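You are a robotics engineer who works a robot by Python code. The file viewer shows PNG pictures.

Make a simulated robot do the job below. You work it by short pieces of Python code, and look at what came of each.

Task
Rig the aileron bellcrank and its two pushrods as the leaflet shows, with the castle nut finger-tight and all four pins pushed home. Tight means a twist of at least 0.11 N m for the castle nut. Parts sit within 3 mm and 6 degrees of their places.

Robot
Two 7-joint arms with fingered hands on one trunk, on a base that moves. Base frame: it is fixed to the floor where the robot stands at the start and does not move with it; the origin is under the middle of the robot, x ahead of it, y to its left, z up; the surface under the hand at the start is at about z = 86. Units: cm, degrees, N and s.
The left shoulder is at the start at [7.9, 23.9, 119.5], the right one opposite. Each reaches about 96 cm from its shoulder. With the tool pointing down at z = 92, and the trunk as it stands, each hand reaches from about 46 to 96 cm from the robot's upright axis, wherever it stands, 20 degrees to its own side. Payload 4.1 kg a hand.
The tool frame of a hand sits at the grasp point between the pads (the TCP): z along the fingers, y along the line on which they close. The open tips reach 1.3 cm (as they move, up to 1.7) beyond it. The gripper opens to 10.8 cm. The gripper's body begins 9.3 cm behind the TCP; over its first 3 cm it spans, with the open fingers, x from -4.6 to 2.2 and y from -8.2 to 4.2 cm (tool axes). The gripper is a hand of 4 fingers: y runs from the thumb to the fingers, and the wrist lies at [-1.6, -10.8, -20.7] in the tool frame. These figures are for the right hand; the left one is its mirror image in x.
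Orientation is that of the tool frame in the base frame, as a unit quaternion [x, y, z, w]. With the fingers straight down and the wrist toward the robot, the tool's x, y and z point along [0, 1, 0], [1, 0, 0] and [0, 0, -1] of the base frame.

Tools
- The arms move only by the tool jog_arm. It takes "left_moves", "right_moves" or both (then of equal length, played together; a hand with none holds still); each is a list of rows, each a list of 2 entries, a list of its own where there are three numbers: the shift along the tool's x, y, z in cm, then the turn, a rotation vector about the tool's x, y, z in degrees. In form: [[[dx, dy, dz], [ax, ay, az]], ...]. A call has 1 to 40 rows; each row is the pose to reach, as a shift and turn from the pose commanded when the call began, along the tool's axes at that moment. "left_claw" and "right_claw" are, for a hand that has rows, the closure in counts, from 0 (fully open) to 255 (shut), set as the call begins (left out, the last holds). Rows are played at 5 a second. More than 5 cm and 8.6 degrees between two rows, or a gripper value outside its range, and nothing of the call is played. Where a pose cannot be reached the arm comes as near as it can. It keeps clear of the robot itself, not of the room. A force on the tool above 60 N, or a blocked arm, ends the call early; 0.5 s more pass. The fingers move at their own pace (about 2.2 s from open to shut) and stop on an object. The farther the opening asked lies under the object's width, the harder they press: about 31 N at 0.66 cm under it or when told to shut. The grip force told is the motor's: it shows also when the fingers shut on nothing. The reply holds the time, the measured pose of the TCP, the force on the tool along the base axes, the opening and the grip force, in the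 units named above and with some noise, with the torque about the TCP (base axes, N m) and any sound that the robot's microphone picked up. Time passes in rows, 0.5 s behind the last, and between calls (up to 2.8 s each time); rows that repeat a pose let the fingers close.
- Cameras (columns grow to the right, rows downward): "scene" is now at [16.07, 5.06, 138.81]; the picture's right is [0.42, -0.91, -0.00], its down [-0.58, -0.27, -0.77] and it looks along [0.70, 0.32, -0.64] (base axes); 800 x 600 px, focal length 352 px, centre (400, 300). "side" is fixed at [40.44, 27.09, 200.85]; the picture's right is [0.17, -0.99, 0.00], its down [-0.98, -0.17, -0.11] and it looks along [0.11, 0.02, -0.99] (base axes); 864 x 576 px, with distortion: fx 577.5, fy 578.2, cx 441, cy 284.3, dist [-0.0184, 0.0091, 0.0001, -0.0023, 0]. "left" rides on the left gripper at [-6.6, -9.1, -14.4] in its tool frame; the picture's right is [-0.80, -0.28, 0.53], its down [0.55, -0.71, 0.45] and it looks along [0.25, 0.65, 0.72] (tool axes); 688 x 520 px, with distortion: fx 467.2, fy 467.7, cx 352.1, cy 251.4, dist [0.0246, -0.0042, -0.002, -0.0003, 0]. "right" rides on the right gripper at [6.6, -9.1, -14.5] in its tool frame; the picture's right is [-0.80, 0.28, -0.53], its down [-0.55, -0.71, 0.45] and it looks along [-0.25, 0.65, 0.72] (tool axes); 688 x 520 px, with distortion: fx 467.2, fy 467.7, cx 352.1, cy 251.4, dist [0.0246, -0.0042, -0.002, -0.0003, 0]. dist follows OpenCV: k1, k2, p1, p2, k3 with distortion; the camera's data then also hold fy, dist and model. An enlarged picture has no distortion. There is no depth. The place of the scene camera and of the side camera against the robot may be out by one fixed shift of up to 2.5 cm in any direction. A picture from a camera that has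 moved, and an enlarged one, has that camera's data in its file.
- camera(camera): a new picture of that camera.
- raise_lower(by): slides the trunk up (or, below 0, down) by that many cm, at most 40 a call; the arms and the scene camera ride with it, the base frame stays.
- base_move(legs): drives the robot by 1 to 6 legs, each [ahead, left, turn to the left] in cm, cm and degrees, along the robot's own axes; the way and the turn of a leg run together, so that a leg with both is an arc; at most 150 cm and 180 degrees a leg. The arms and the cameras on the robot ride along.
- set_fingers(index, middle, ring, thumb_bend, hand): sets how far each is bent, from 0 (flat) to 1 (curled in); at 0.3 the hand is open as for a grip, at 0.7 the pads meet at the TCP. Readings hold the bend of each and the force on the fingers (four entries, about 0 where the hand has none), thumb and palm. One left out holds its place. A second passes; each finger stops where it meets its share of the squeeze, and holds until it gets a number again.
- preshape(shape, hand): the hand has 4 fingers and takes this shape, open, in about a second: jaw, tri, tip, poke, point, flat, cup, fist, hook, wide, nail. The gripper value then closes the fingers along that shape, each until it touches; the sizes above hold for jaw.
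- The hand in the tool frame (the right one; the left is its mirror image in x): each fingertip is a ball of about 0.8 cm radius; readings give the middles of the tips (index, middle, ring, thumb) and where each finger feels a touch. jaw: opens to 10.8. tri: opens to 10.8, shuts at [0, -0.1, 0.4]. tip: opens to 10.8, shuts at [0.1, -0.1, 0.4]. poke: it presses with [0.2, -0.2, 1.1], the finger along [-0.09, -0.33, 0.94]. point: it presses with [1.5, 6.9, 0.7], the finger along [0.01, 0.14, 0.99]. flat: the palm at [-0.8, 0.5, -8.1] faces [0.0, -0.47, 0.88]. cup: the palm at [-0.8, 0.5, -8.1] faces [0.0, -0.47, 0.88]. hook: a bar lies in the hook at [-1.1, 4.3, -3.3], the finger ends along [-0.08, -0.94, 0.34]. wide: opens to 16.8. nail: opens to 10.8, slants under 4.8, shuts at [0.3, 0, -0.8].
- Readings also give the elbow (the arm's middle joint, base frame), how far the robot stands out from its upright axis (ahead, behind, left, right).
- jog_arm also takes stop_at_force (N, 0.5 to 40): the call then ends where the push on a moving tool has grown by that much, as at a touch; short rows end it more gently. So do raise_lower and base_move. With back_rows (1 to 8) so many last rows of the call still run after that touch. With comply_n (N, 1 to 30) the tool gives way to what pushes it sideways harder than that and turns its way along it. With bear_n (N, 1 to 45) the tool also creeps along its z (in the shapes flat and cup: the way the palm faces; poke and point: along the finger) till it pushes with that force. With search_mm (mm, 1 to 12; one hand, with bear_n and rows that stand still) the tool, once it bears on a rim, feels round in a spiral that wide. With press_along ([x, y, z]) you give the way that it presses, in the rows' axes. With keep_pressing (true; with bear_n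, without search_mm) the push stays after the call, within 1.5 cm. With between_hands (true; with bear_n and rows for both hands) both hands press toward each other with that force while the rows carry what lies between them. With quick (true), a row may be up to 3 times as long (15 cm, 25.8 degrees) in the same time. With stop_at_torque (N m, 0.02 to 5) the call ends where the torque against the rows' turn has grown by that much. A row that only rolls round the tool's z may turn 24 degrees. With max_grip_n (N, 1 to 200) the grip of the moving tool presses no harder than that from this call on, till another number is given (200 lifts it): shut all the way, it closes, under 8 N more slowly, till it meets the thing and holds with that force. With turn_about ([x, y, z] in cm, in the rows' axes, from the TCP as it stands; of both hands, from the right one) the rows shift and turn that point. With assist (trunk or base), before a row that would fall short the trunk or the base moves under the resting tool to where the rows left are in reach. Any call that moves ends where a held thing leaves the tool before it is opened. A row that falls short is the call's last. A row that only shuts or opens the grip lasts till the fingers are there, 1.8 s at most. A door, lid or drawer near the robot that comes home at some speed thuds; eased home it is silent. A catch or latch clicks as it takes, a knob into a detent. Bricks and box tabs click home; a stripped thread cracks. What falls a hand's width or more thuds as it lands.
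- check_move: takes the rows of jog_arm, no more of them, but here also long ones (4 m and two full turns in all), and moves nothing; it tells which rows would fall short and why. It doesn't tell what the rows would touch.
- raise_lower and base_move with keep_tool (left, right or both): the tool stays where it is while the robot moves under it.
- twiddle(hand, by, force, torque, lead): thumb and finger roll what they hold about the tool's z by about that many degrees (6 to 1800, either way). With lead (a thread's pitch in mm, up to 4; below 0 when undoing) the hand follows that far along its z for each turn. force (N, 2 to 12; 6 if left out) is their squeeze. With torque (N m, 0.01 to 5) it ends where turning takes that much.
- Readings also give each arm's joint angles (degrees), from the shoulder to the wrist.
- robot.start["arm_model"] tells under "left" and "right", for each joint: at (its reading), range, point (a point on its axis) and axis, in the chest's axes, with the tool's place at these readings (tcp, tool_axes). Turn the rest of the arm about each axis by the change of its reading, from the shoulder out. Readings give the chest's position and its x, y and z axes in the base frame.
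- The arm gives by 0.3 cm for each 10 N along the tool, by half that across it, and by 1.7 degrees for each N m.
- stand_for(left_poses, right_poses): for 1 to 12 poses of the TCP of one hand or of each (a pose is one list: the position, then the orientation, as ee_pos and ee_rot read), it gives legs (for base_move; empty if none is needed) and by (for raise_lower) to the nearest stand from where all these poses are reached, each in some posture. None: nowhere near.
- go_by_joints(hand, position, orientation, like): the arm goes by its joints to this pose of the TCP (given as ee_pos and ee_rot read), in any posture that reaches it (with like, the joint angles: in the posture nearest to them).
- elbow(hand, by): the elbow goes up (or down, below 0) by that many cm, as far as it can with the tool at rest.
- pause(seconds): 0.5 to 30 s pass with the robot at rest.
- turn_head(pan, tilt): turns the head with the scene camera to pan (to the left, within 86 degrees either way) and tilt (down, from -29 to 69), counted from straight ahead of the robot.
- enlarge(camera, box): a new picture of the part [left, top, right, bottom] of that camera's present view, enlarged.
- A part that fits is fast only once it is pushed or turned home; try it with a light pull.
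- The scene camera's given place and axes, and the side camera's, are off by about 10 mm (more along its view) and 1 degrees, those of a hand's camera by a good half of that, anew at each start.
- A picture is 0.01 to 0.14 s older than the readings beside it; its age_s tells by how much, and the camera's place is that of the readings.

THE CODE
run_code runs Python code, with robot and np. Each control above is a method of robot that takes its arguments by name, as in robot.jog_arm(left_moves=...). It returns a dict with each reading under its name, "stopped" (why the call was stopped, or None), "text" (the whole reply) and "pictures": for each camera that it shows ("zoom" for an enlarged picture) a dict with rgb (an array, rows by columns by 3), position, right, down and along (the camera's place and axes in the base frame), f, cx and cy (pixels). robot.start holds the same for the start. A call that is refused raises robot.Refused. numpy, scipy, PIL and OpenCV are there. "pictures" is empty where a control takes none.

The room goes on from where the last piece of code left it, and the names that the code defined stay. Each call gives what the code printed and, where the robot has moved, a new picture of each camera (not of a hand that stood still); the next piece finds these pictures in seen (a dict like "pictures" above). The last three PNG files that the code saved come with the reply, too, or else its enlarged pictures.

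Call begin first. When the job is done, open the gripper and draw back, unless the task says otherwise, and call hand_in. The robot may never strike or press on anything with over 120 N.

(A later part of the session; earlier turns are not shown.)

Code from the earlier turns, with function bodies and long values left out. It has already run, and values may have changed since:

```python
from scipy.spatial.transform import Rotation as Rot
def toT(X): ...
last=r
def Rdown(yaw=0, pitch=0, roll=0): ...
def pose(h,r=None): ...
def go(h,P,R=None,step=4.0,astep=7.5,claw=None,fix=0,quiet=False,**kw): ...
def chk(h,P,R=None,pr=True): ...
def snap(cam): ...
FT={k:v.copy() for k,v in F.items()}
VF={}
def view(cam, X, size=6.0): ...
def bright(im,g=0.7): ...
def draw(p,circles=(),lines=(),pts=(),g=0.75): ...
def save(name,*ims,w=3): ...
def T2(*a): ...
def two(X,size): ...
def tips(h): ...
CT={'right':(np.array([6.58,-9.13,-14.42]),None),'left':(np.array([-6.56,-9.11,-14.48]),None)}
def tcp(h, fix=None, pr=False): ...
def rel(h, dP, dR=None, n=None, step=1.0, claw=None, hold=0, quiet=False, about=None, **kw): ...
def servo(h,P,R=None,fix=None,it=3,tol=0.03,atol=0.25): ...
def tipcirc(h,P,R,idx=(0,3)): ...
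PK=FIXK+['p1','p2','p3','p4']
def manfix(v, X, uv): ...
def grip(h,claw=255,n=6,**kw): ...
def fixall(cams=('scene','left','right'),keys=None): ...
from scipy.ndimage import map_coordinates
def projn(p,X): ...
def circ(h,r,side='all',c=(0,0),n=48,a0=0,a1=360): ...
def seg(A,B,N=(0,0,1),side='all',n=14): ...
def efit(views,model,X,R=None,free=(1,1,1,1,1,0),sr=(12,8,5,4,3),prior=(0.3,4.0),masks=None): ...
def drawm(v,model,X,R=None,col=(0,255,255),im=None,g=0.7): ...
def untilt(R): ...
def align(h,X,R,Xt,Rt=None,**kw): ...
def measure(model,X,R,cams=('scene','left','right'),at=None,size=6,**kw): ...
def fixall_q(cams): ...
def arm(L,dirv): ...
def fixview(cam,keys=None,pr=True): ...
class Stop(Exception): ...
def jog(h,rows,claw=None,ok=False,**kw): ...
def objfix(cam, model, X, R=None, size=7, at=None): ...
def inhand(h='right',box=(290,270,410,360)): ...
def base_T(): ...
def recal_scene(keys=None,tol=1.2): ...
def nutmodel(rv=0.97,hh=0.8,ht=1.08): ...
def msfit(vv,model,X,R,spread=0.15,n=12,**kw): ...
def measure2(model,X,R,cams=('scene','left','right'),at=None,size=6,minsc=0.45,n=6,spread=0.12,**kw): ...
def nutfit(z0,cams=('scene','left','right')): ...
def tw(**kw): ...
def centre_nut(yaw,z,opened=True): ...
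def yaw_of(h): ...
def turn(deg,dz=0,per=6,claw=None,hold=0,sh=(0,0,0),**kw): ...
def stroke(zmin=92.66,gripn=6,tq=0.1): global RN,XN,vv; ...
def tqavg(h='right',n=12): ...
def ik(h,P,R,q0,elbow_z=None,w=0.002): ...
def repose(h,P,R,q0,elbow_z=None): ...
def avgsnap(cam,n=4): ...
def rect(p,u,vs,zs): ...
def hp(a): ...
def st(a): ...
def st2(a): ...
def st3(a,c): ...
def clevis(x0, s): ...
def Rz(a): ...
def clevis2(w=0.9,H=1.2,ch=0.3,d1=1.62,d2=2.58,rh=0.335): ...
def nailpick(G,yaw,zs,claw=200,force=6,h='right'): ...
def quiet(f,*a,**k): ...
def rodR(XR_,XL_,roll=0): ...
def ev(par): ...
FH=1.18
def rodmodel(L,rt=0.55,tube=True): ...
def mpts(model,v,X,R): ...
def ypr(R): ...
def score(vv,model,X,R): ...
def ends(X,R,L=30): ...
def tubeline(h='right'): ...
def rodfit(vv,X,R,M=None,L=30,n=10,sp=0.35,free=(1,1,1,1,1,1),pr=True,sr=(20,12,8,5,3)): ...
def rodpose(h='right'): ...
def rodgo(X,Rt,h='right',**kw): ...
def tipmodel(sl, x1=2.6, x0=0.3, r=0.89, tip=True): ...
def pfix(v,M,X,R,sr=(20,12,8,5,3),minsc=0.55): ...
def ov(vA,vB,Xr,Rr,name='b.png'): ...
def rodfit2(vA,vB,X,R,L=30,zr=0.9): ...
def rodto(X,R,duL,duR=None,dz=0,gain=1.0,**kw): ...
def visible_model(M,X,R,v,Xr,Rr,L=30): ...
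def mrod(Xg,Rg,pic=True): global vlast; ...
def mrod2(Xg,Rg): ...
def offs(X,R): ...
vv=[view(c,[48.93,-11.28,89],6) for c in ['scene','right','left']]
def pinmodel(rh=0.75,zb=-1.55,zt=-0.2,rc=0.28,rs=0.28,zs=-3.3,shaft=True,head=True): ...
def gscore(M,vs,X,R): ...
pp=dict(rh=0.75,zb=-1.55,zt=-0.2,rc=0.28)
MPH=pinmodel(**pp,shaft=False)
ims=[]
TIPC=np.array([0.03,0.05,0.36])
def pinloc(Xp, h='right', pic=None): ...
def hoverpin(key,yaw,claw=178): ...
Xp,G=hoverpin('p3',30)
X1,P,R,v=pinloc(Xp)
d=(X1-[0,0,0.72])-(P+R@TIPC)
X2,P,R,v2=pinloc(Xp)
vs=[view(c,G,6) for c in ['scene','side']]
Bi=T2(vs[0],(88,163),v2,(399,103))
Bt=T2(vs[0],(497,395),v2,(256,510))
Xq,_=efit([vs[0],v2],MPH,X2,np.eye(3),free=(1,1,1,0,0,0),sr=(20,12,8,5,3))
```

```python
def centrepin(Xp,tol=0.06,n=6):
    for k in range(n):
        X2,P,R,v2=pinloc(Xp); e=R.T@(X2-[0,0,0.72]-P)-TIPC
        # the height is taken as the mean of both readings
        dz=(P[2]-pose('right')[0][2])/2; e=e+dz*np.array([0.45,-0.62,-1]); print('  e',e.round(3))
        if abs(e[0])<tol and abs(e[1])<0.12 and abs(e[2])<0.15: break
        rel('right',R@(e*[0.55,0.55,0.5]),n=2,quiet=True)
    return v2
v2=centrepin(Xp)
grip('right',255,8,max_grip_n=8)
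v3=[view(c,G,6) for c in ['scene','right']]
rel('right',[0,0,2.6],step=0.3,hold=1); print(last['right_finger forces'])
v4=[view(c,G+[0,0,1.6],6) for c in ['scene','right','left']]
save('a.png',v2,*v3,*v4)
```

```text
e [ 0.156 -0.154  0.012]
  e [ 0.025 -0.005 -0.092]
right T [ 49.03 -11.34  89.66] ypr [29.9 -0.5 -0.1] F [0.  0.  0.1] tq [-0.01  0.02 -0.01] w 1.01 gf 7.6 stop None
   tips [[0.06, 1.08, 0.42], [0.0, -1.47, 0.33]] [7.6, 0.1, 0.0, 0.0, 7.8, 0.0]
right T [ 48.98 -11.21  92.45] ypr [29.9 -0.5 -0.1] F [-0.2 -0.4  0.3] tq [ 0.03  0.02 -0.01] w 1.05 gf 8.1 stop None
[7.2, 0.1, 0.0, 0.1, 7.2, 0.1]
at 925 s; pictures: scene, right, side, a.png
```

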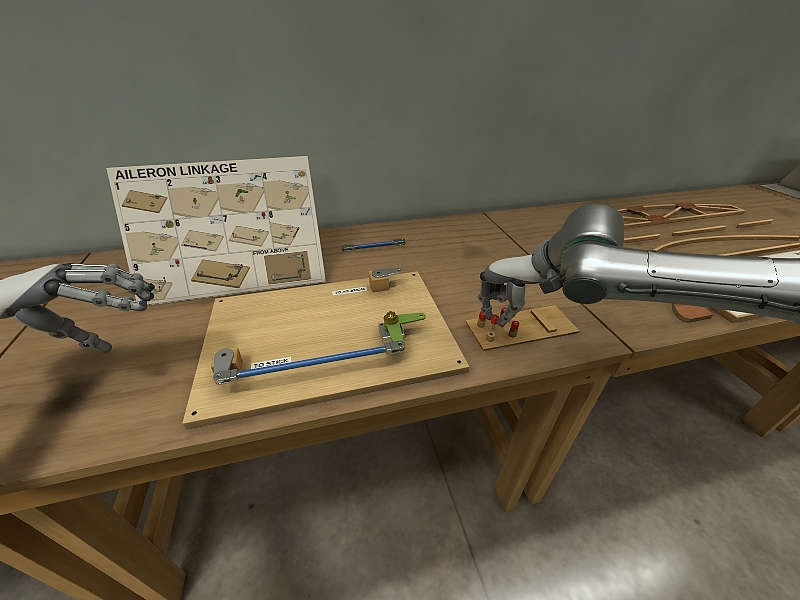

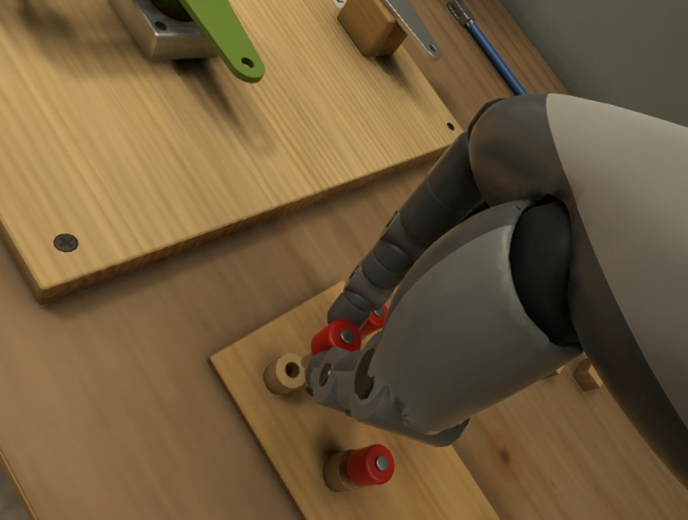

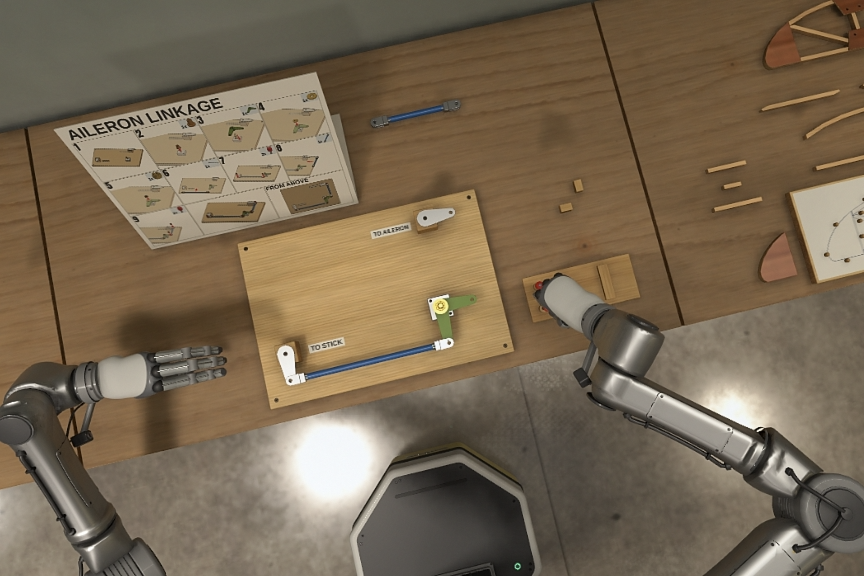

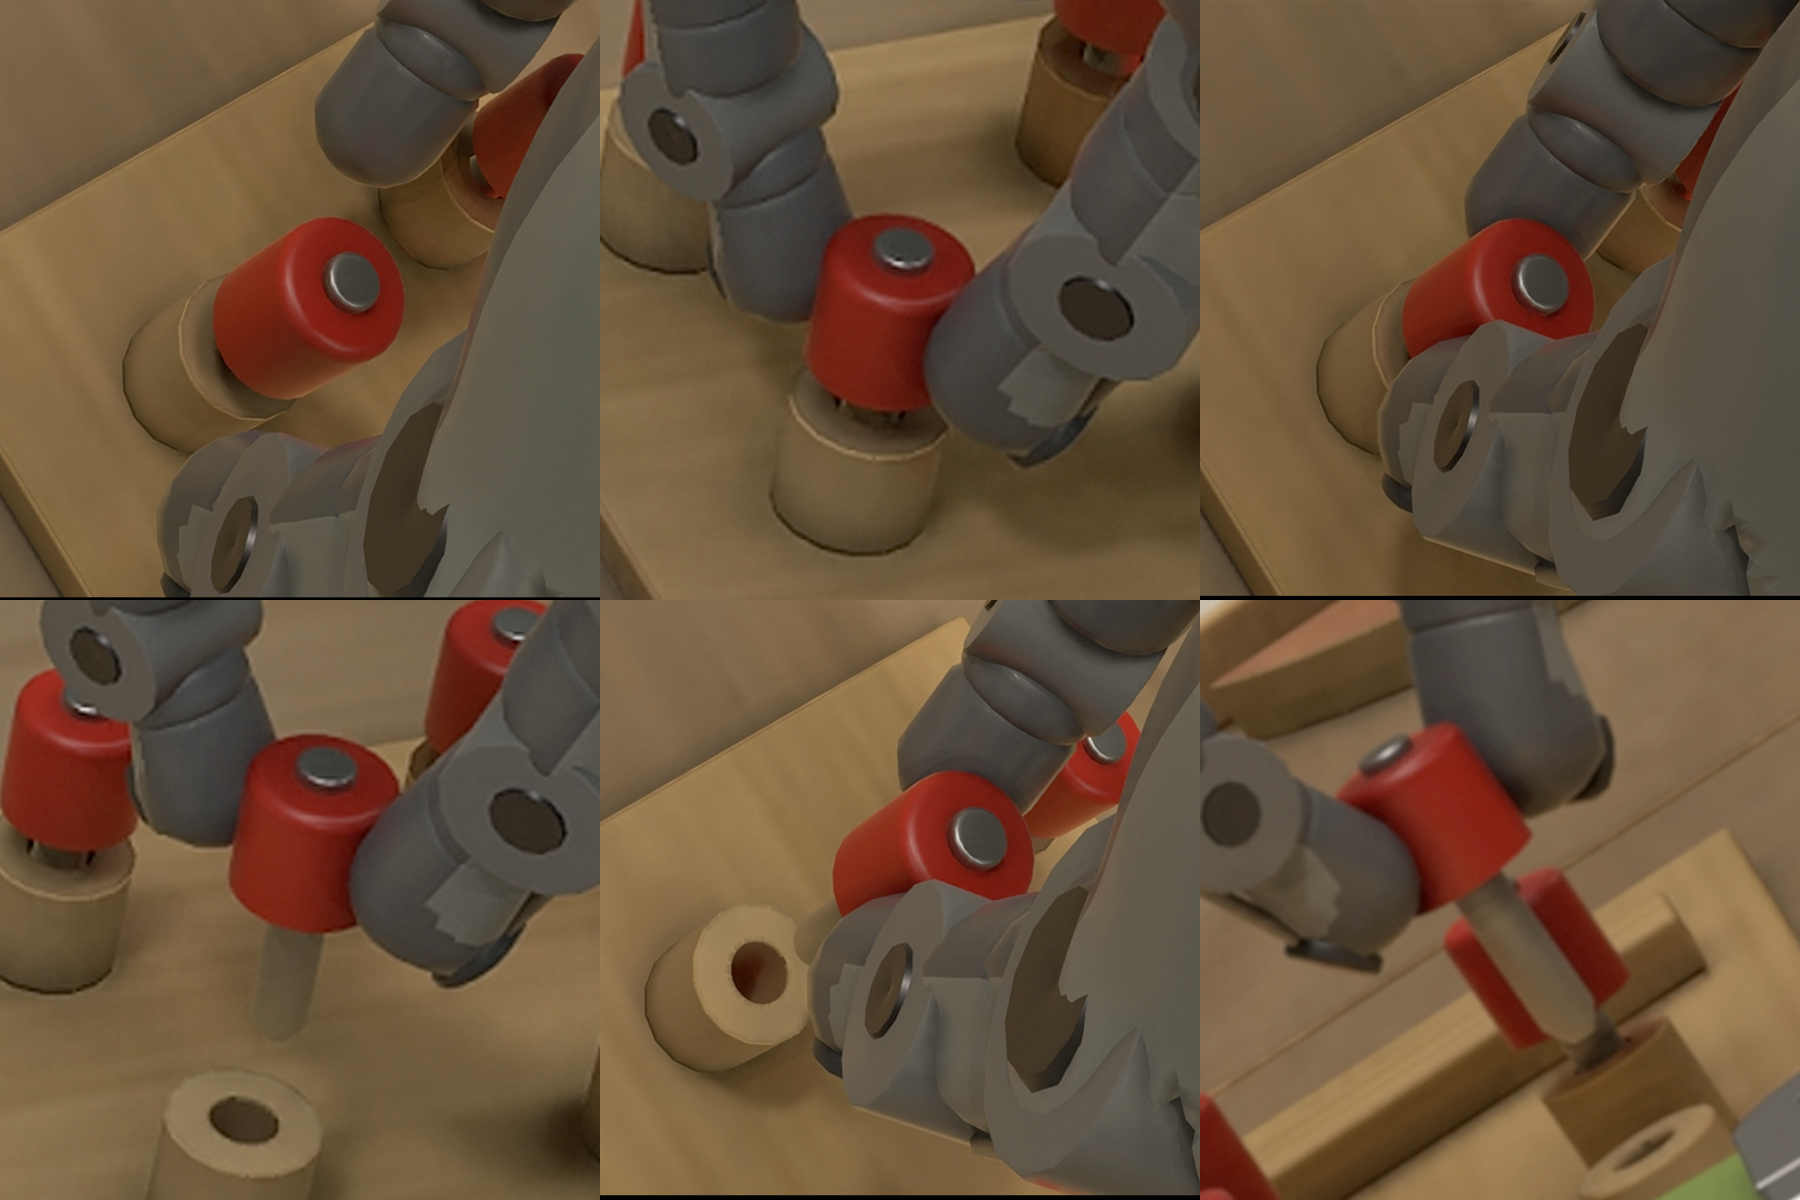

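```python
FT0=dict(FT); PK=[k for k in PK if k!='p3']
rel('left',[-2,8,0],step=2)
HL=np.array([46.635,38.245,92.05]); HR=np.array([46.668,8.245,91.99])
rel('right',[0,0,5.5],step=1.0)
Rg=Rdown(50)
r=chk('right',HL+[0,0,4.0],Rg)
go('right',[47,12,98],Rdown(40),step=1.3,astep=2); print(last['right_finger forces'])
go('right',[46.6,38.2,98],Rg,step=1.3,astep=2); print(last['right_finger forces'],last['right_joint angles'],toT(last['right_elbow']))
go('right',HL+[0,0,3.45+0.9-0.72]-Rg@TIPC,Rg,step=0.6)
fixall(['scene','left'])
vv=[view(c,HL+[0,0,1.8],7) for c in ['scene','left','right']]
save('a.png',*vv)
```

```text
left T [ 49.48  57.93 101.05] ypr [-91.9 -44.1  -0.2] F [ 0.  -0.2 -0.3] tq [ 0.02 -0.04 -0.02] w 10.55 gf 0.1 stop None
right T [ 49.06 -11.29  97.88] ypr [29.9 -0.5 -0.1] F [ 0.1 -0.8  0.5] tq [ 0.01 -0.02  0.01] w 0.98 gf 7.8 stop None
every row is in reach
right fingertips at the last pose, as now bent (base frame): [[27.6, 54.6, 95.6], [28.2, 53.1, 102.3], [29.9, 52.4, 103.1], [27.0, 52.1, 95.7]]
right T [46.83 12.01 97.87] ypr [39.9  0.1  0.3] F [ 0.1 -0.2 -0.4] tq [-0.03 -0.02  0.  ] w 1.01 gf 7.5 stop None
[7.1, 0.0, 0.0, 0.0, 7.1, 0.0]
right T [46.61 38.15 97.99] ypr [50.2  0.3 -0.3] F [-1.5  0.   0.3] tq [-0.02 -0.04  0.03] w 1.13 gf 8.1 stop None
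[6.8, 0.1, 0.0, 0.1, 6.9, 0.0] [77.3, 23.0, -67.8, 105.5, 53.9, -70.5, 48.1] [ 34.272  -4.46  112.99 ]
right T [46.59 38.33 95.92] ypr [50.1 -0.2  0. ] F [-0.5  0.2 -0.4] tq [ 0.03  0.01 -0.03] w 1.14 gf 7.8 stop None
fix scene ['cFR', 'cFL'] of 2 [-0.017 -0.028 -0.001] [-0.043  0.012  0.009] chi 0.5
fix left ['cFR', 'cFL', 'spiv'] of 3 [-0.138  0.04  -0.027] [ 0.002 -0.031  0.022] chi 4.2
at 939 s; pictures: scene, right, left, side, a.png
```

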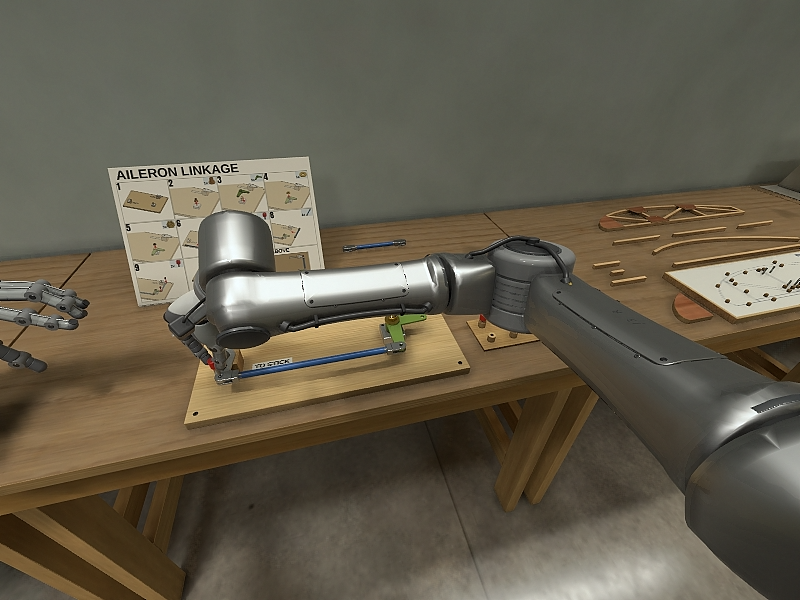

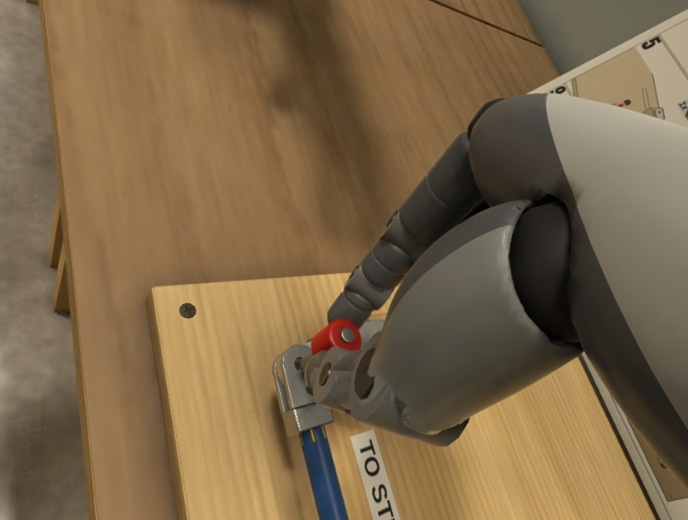

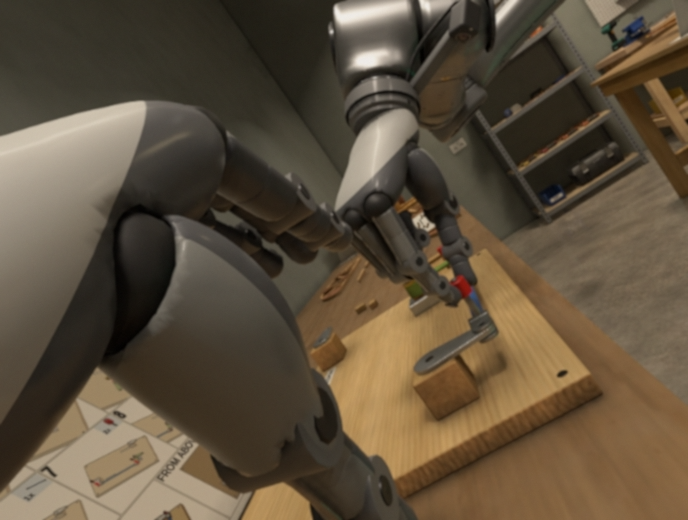

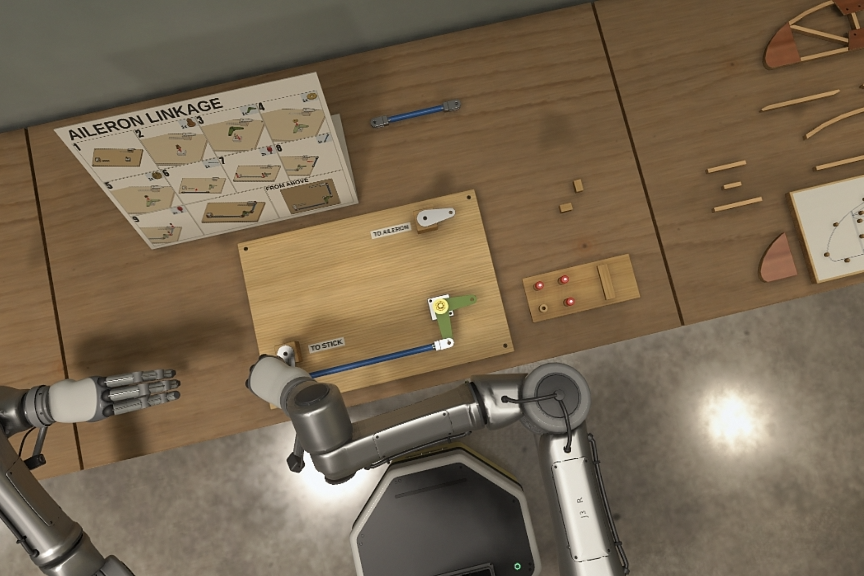

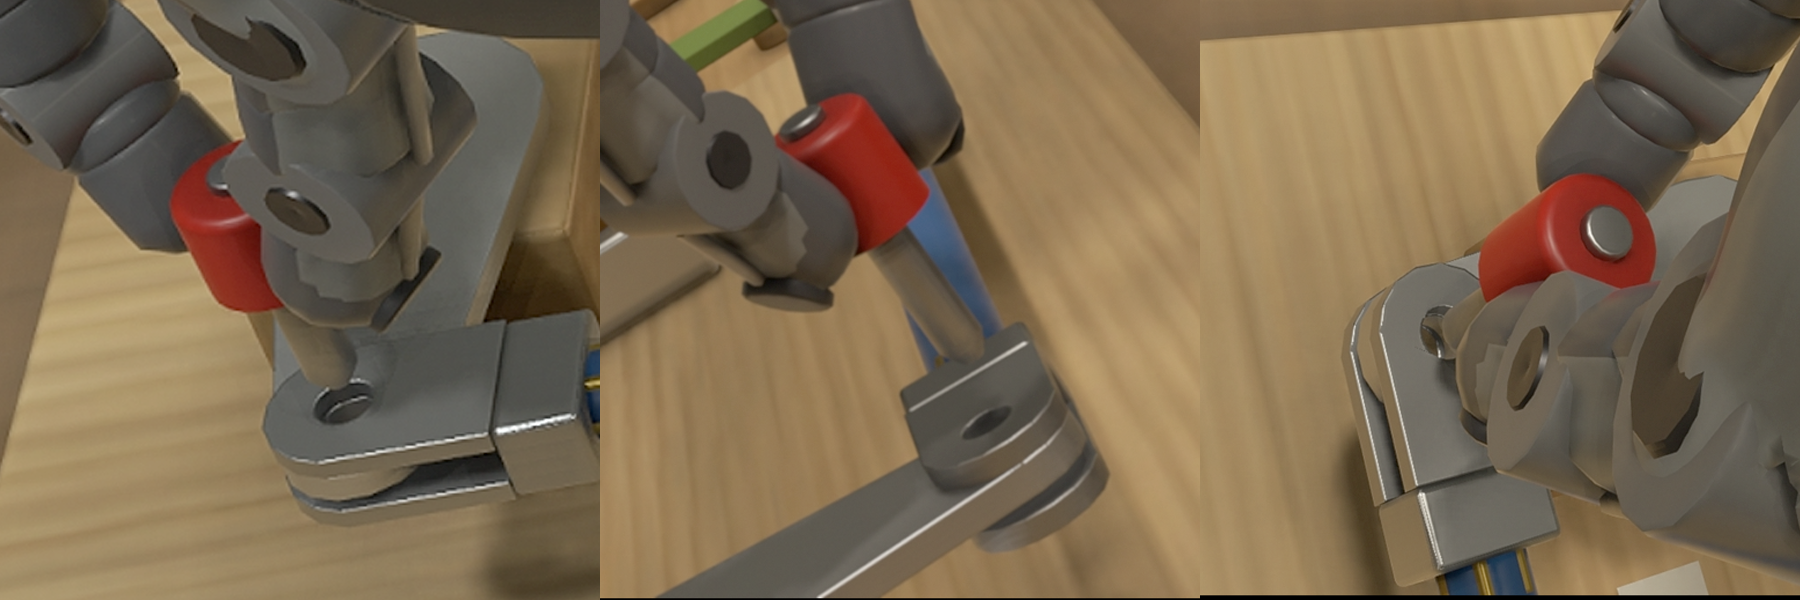

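```python
MCL=clevis2(w=0.885,H=FH,ch=0.3,d1=1.68,d2=2.6)
PL=3.45
def mkpin(PL=3.45,rs=0.29,rt=0.16):
    M=pinmodel(**pp,rs=rs,zs=-PL+0.2); M.append(circ(-PL,rt,'front',n=12)); return M
MP=mkpin()
def mpin(H,Rf,Xg,Rg=None,cams=('scene','left','right'),pic='a.png',n=8,fixfork=True):
    Rg=np.eye(3) if Rg is None else Rg
    vv=[view(c,(H+Xg)/2-[0,0,0.4],6.5) for c in cams]
    for v in vv:
        if fixfork: pfix(v,MCL,H,Rf,sr=(25,15,8,5,3) if v['cam']=='right' else (12,8,5,3),minsc=0.5)
    print([v.get('fix') for v in vv])
    X,R=quiet(msfit,vv,MP,Xg,Rg,n=n,spread=0.2,free=(1,1,1,1,1,0),sr=(15,10,6,4,3))
    tip=X-R[:,2]*PL
    print('cap',(X-H).round(3),'tip',(tip-H).round(3),'lean',np.degrees(R[:2,2]).round(1),np.round(score(vv,MP,X,R),2))
    if pic: save(pic,*[drawm(v,MCL,H,Rf,(255,0,255),drawm(v,MP,X,R)) for v in vv])
    global vlast; vlast=vv
    return X,R
Xp,Rp_=mpin(HL,Rz(90),HL+[0,0.05,4.3])
```

```text
[(array([-0.002,  0.017]), 0.91), (array([0.003, 0.002]), 0.96), (array([0.208, 0.065]), 0.81)]
cap [-0.116  0.03   4.144] tip [-0.322 -0.198  0.708] lean [3.4 3.8] [0.68 0.7  0.77]
at 939 s; pictures: a.png
```

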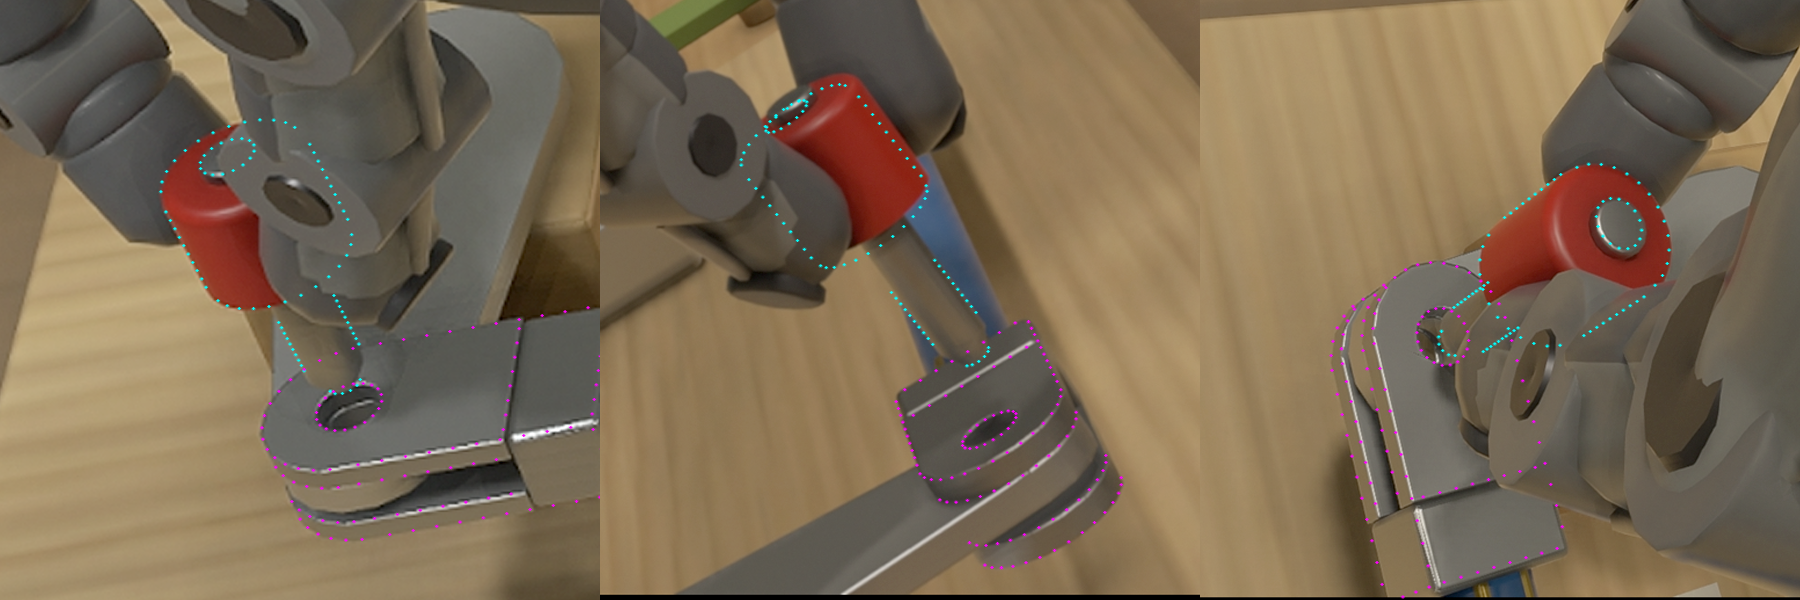

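```python
OCC=[]
def hidden(P,c):
    hid=np.zeros(len(P),bool)
    for A,B,r in OCC:
        for t in np.linspace(0,1,7):
            S=A+(B-A)*t; d=c-P; L=np.linalg.norm(d,axis=1); d=d/L[:,None]; s=((S-P)*d).sum(1)
            hid|=(s>0.0)&(np.linalg.norm(P+d*s[:,None]-S,axis=1)<r)
    return hid
_mpts0=mpts
def mpts(model,v,X,R):
    P,T=_mpts0(model,v,X,R)
    if OCC:
        k=~hidden(X+P@R.T,v['position'])
        if k.sum()>3: P,T=P[k],T[k]
    return P,T
def setocc(Xcap,h='right'):
    R=pose(h)[1]; O=Xcap-R@np.array([0.03,0.05,-0.36]); f=lambda *a:O+R@np.array(a)
    OCC[:]=[(f(0.06,1.4,0.42),f(0.1,2.2,-1.2),0.82),(f(0.1,2.2,-1.2),f(0.2,3.5,-3.3),1.15),(f(0,-1.45,0.33),f(0,-2.3,-1.3),0.95),(f(0,-2.3,-1.3),f(-0.2,-3.7,-3.7),1.4)]
def mpin(H,Rf,Xg,Rg=None,cams=('scene','left'),pic='a.png',n=8,fixfork=True,extra=('right',)):
    Rg=np.eye(3) if Rg is None else Rg
    vv=[view(c,(H+Xg)/2-[0,0,0.4],6.5) for c in tuple(cams)+tuple(extra)]
    try:
        setocc(Xg); OCC.append((Xg-[0,0,.8],Xg-[0,0,.81],0.9)); OCC.append((Xg-[0,0,1.5],np.r_[Xg[:2],max(H[2]+.3,Xg[2]-PL)],0.36))
        for v in vv:
            if fixfork: pfix(v,MCL,H,Rf,sr=(25,15,8,5,3) if v['cam']=='right' else (12,8,5,3),minsc=0.6)
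        print([v.get('fix') for v in vv])
        X,R=Xg,Rg; vf=vv[:len(cams)]
        M=MP if Xg[2]-PL>H[2]-0.1 else pinmodel(**pp,rs=0.29,zs=min(-2.55,H[2]-Xg[2]),shaft=H[2]-Xg[2]<-2.6)
        for it in range(2):
            setocc(X); X,R=quiet(msfit,vf,M,X,R,n=n,spread=0.2 if it==0 else 0.06,free=(1,1,1,1,1,0),sr=(15,10,6,4,3) if it==0 else (6,4,3))
        tip=X-R[:,2]*PL
        print('cap',(X-H).round(3),'tip',(tip-H).round(3),'lean',np.degrees(R[:2,2]).round(1),np.round(score(vv,M,X,R),2))
        if pic: save(pic,*[drawm(v,MCL,H,Rf,(255,0,255),drawm(v,M,X,R)) for v in vv])
    finally: OCC.clear()
    global vlast; vlast=vv
    return X,R
Xp,Rp_=mpin(HL,Rz(90),HL+[-0.2,0.05,4.2])
```

```text
[(array([-0.   ,  0.019]), 0.94), (array([ 0.002, -0.002]), 0.96), (array([0.206, 0.057]), 0.94)]
cap [-0.247 -0.017  4.245] tip [-0.295 -0.193  0.8  ] lean [0.8 2.9] [0.93 0.95 0.91]
at 939 s; pictures: a.png
```

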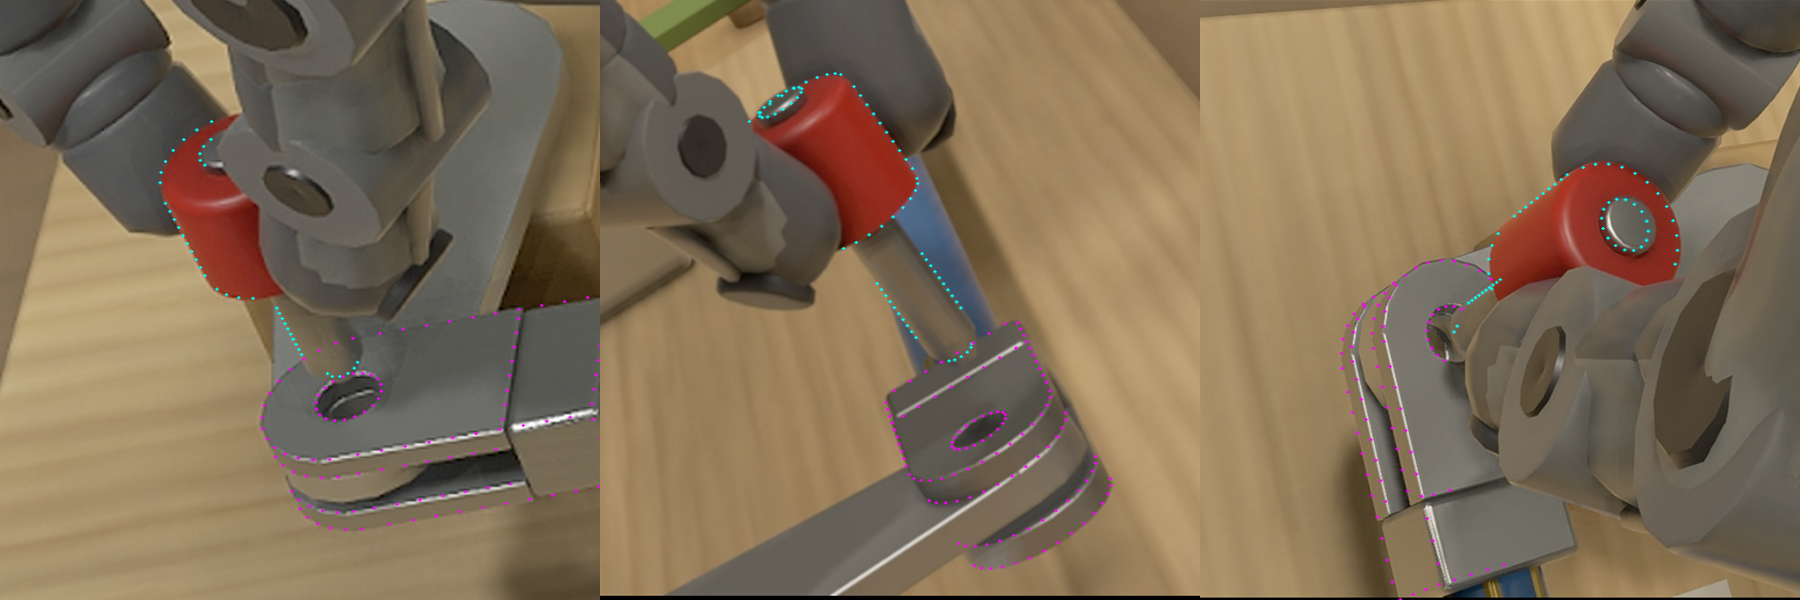

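```python
def pinservo(H,Rf,X,R,hgt=0.3,tol=0.055,n=6,**kw):
    for k in range(n):
        tip=X-R[:,2]*PL; e=H+[0,0,hgt]-tip; lean=np.degrees(np.linalg.norm(R[:2,2]))
        if np.linalg.norm(e[:2])<tol and abs(e[2])<0.15 and lean<2.0: break
        g=0.9 if np.linalg.norm(e[:2])>0.25 else 0.55
        a=untilt(R)*(1.0 if lean>1.5 else 0.0); Rn=Rot.from_rotvec(a,degrees=True).as_matrix()@R
        d=e*[g,g,0.8 if abs(e[2])>0.1 else 0]
        rel('right',d,a,n=max(2,int(np.linalg.norm(d)/0.25)),about=tip,quiet=True)
        X,R=mpin(H,Rf,tip+d+Rn[:,2]*PL,Rn,**kw)
    return X,R
print(untilt(Rp_))
Xp,Rp_=pinservo(HL,Rz(90),Xp,Rp_)
```

```text
[ 2.922 -0.796  0.   ]
[(array([-0.007,  0.027]), 0.92), (array([-0.003,  0.031]), 0.92), (array([0.236, 0.1  ]), 0.93)]
cap [ 0.11  -0.043  3.842] tip [ 0.085 -0.066  0.392] lean [0.4 0.4] [0.98 0.93 0.91]
[(array([-0.005,  0.02 ]), 0.92), (array([-0.001,  0.03 ]), 0.94), (array([0.233, 0.046]), 0.93)]
cap [ 0.035 -0.025  3.933] tip [ 0.012 -0.049  0.483] lean [0.4 0.4] [0.98 0.95 0.92]
[(array([-0.009,  0.012]), 0.92), (array([-0.003, -0.009]), 0.95), (array([0.156, 0.03 ]), 0.93)]
cap [0.017 0.049 3.844] tip [-0.023  0.007  0.395] lean [0.7 0.7] [0.97 0.94 0.9 ]
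at 942 s; pictures: scene, right, side, a.png
```

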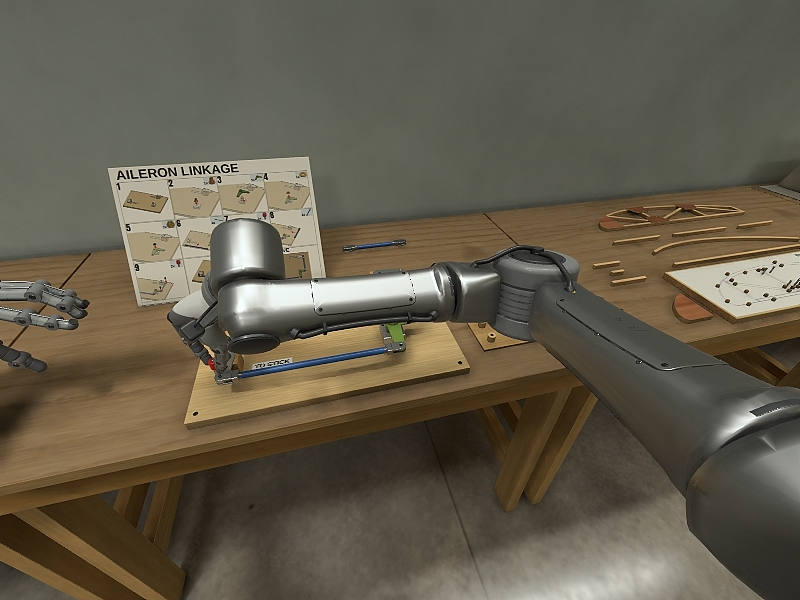

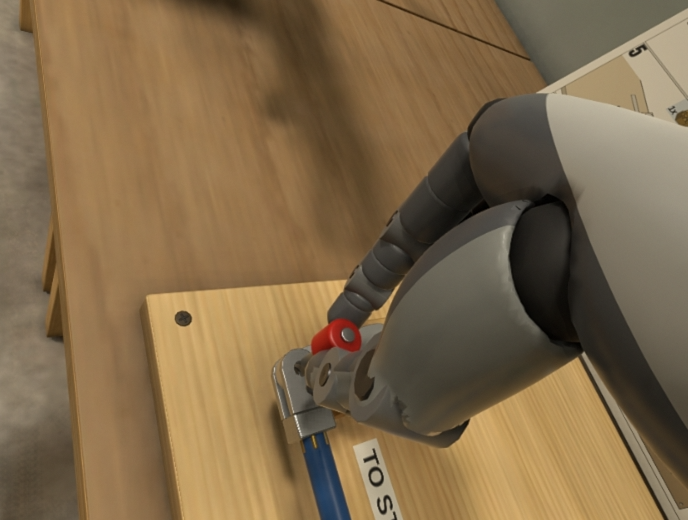

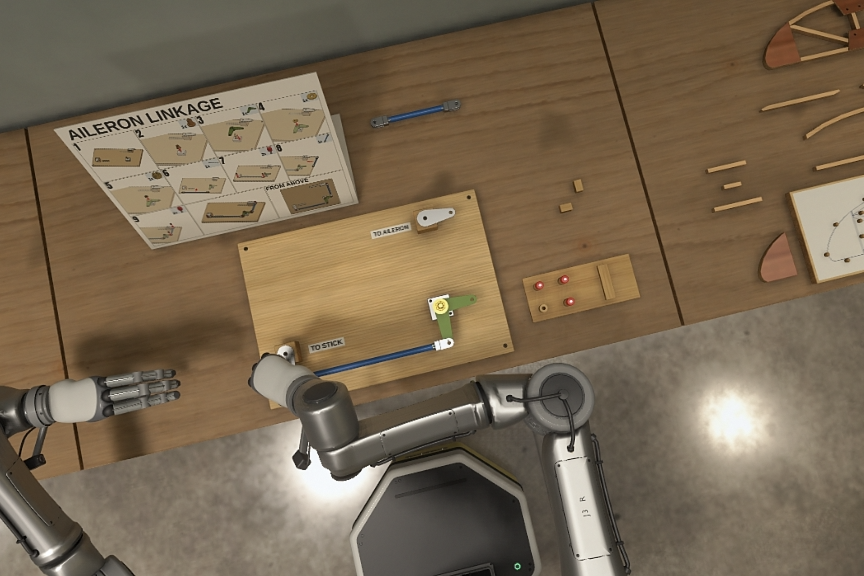

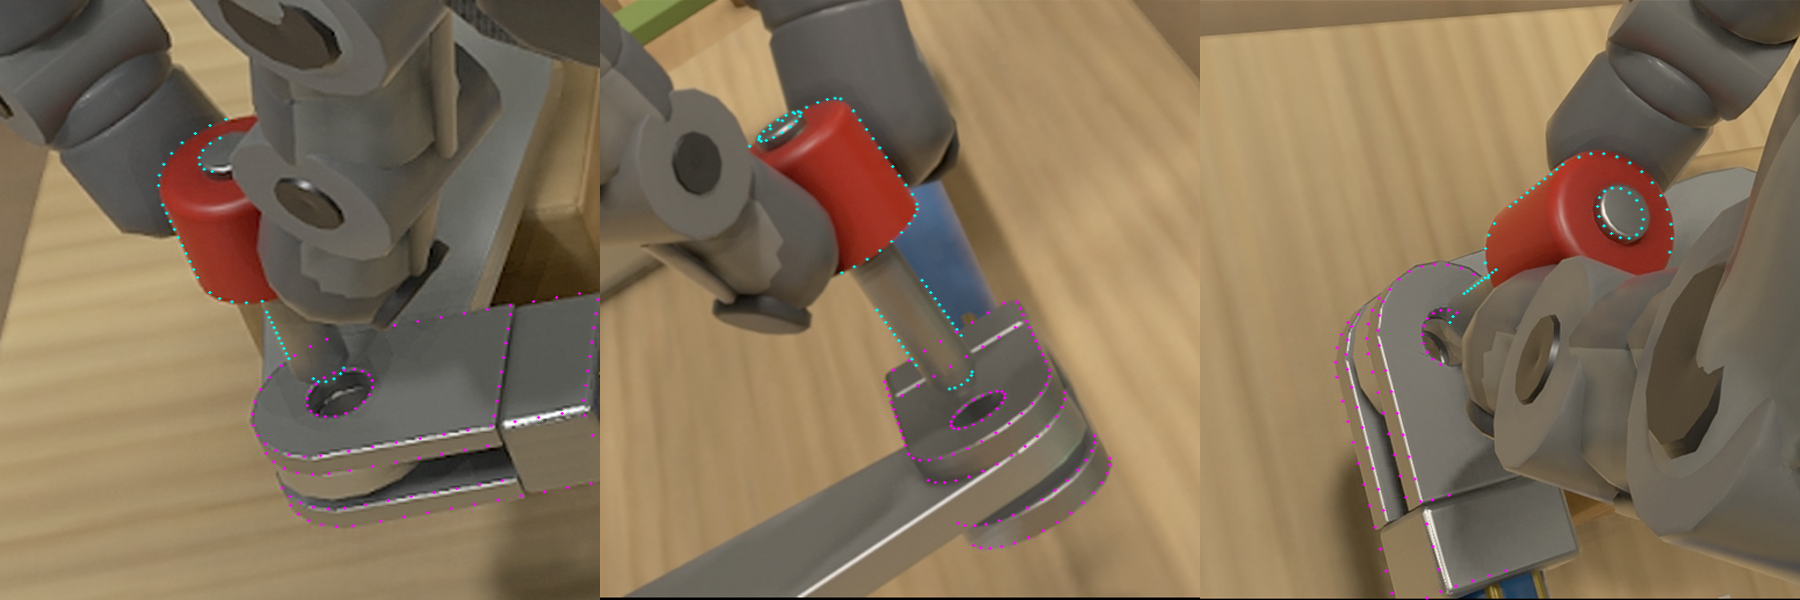

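```python
r=rel('right',[0.0,0,-0.62],n=4,stop_at_force=2.5)
Xp,Rp_=mpin(HL,Rz(90),Xp+[0,0,-0.62],Rp_)
```

```text
right T [46.78 38.18 94.8 ] ypr [50.1 -2.8  1.2] F [0.4 0.2 0.9] tq [ 0.   -0.02 -0.02] w 1.08 gf 8.5 stop None
[(array([0.087, 0.092]), 0.92), (array([ 0.018, -0.117]), 0.95), (array([ 0.135, -0.004]), 0.94)]
cap [-0.059  0.054  3.169] tip [-0.013  0.018 -0.281] lean [-0.8  0.6] [0.99 0.94 0.91]
at 943 s; pictures: scene, right, side, a.png
```

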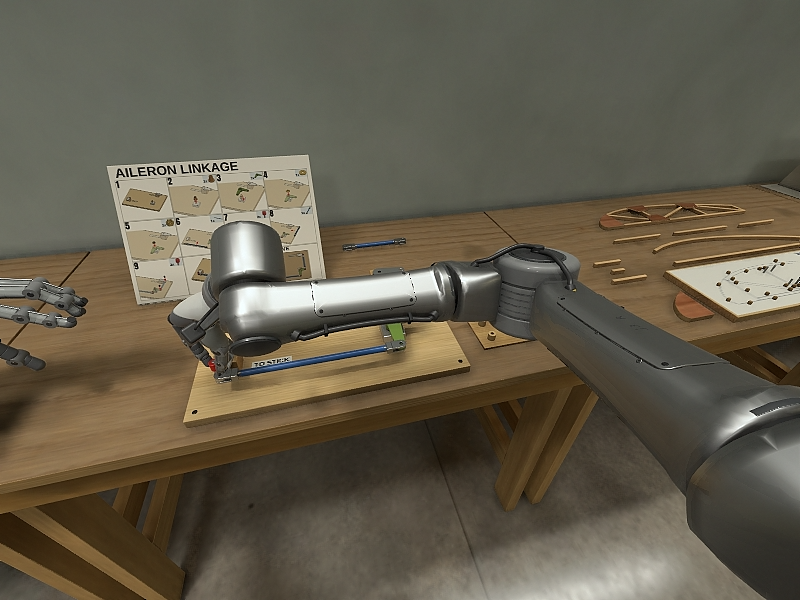

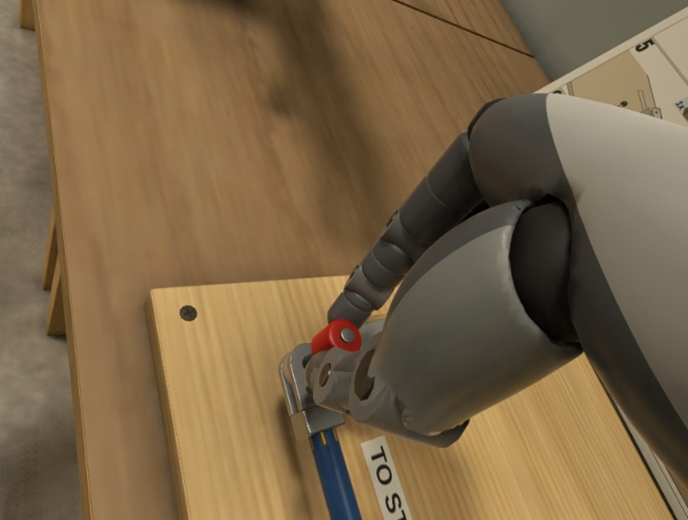

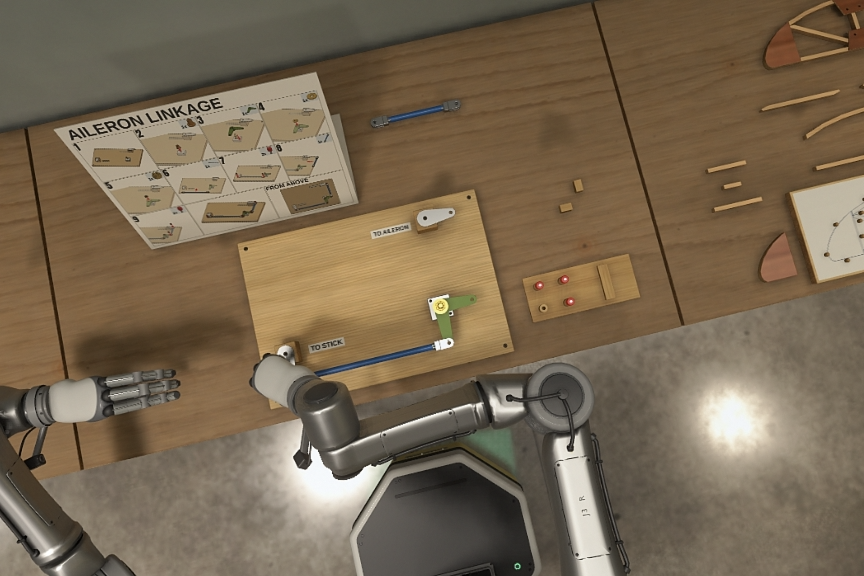

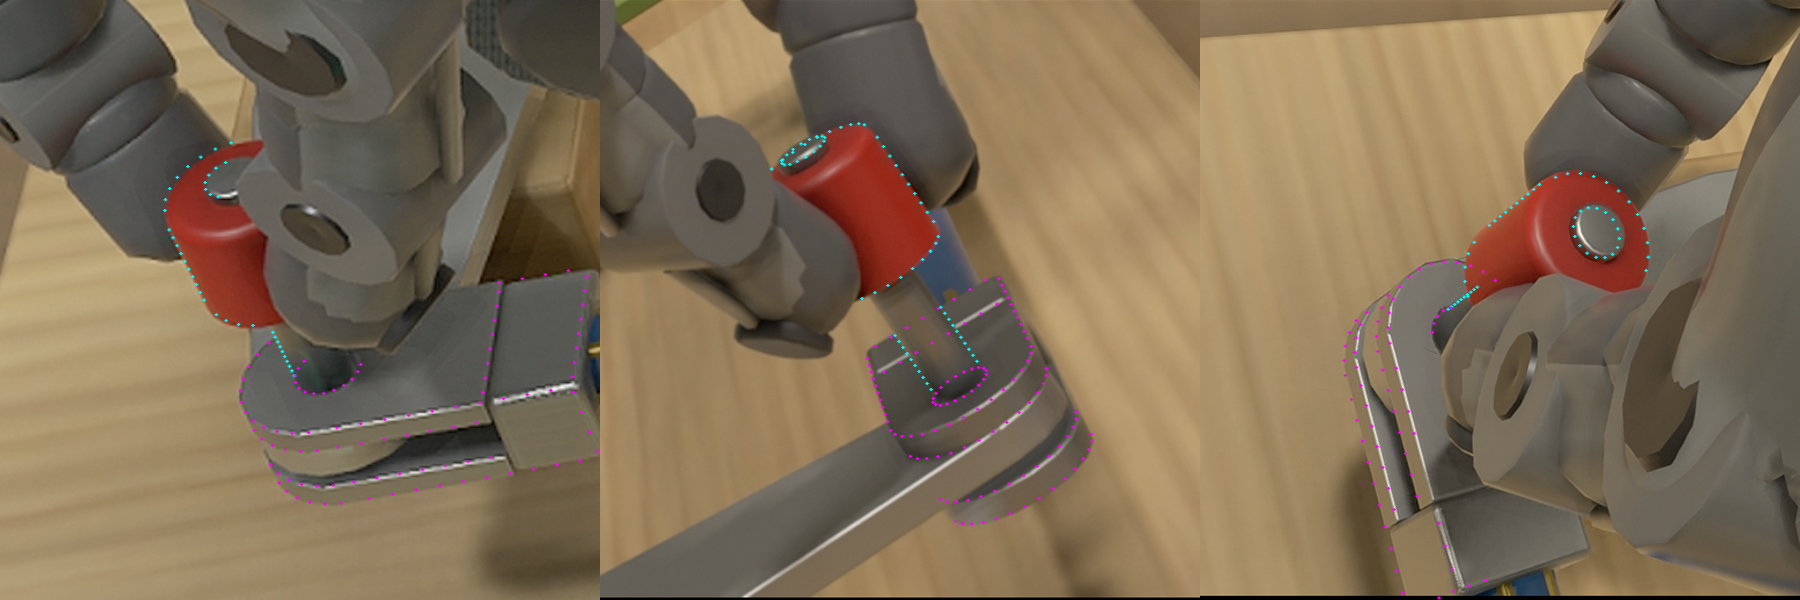

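```python
r=rel('right',[0.02,-0.02,-0.7],n=5,stop_at_force=3); print(r['right_finger forces'])
Xp,Rp_=mpin(HL,Rz(90),Xp+[0,0,-0.7],Rp_)
if not r['stopped']:
    z0=pose('right')[0][2]
    r=rel('right',[0,0,-1.1],n=8,stop_at_force=3); print(r['right_finger forces'])
    Xp,Rp_=mpin(HL,Rz(90),np.r_[Xp[:2],max(HL[2]+1.55,Xp[2]+pose('right')[0][2]-z0)],Rp_)
print([ (k,r[k]) for k in r if k not in ('text','pictures') and ('soun' in k or 'mic' in k or 'hear' in k)], r['text'][-300:])
```

```text
right T [46.88 38.35 94.42] ypr [50.2 -2.7  1.2] F [ 0.4 -0.4 -2.7] tq [ 0.01 -0.03  0.01] w 1.17 gf 8.2 stop stopped in row 5 (right hand): the force on the tool changed by as much as was asked; the commanded pose now lies on the row's line, as far along as the tool got
[6.8, 0.0, 0.1, 0.0, 6.8, 0.1]
[(array([0.017, 0.049]), 0.92), (array([-0.042, -0.066]), 0.93), (array([0.149, 0.074]), 0.94)]
cap [0.007 0.044 2.677] tip [-0.003 -0.047 -0.772] lean [0.2 1.5] [1.   1.   0.97]
[] 65, 15.88, 117.64]
chest axes: [[0.9188, 0.3947, -0.0047], [-0.3948, 0.9188, -0.002], [0.0036, 0.0037, 1.0]]
head pan, tilt: [-15.1, 38.0]
stopped in row 5 (right hand): the force on the tool changed by as much as was asked; the commanded pose now lies on the row's line, as far along as the tool got
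at 945 s; pictures: scene, right, side, a.png
```

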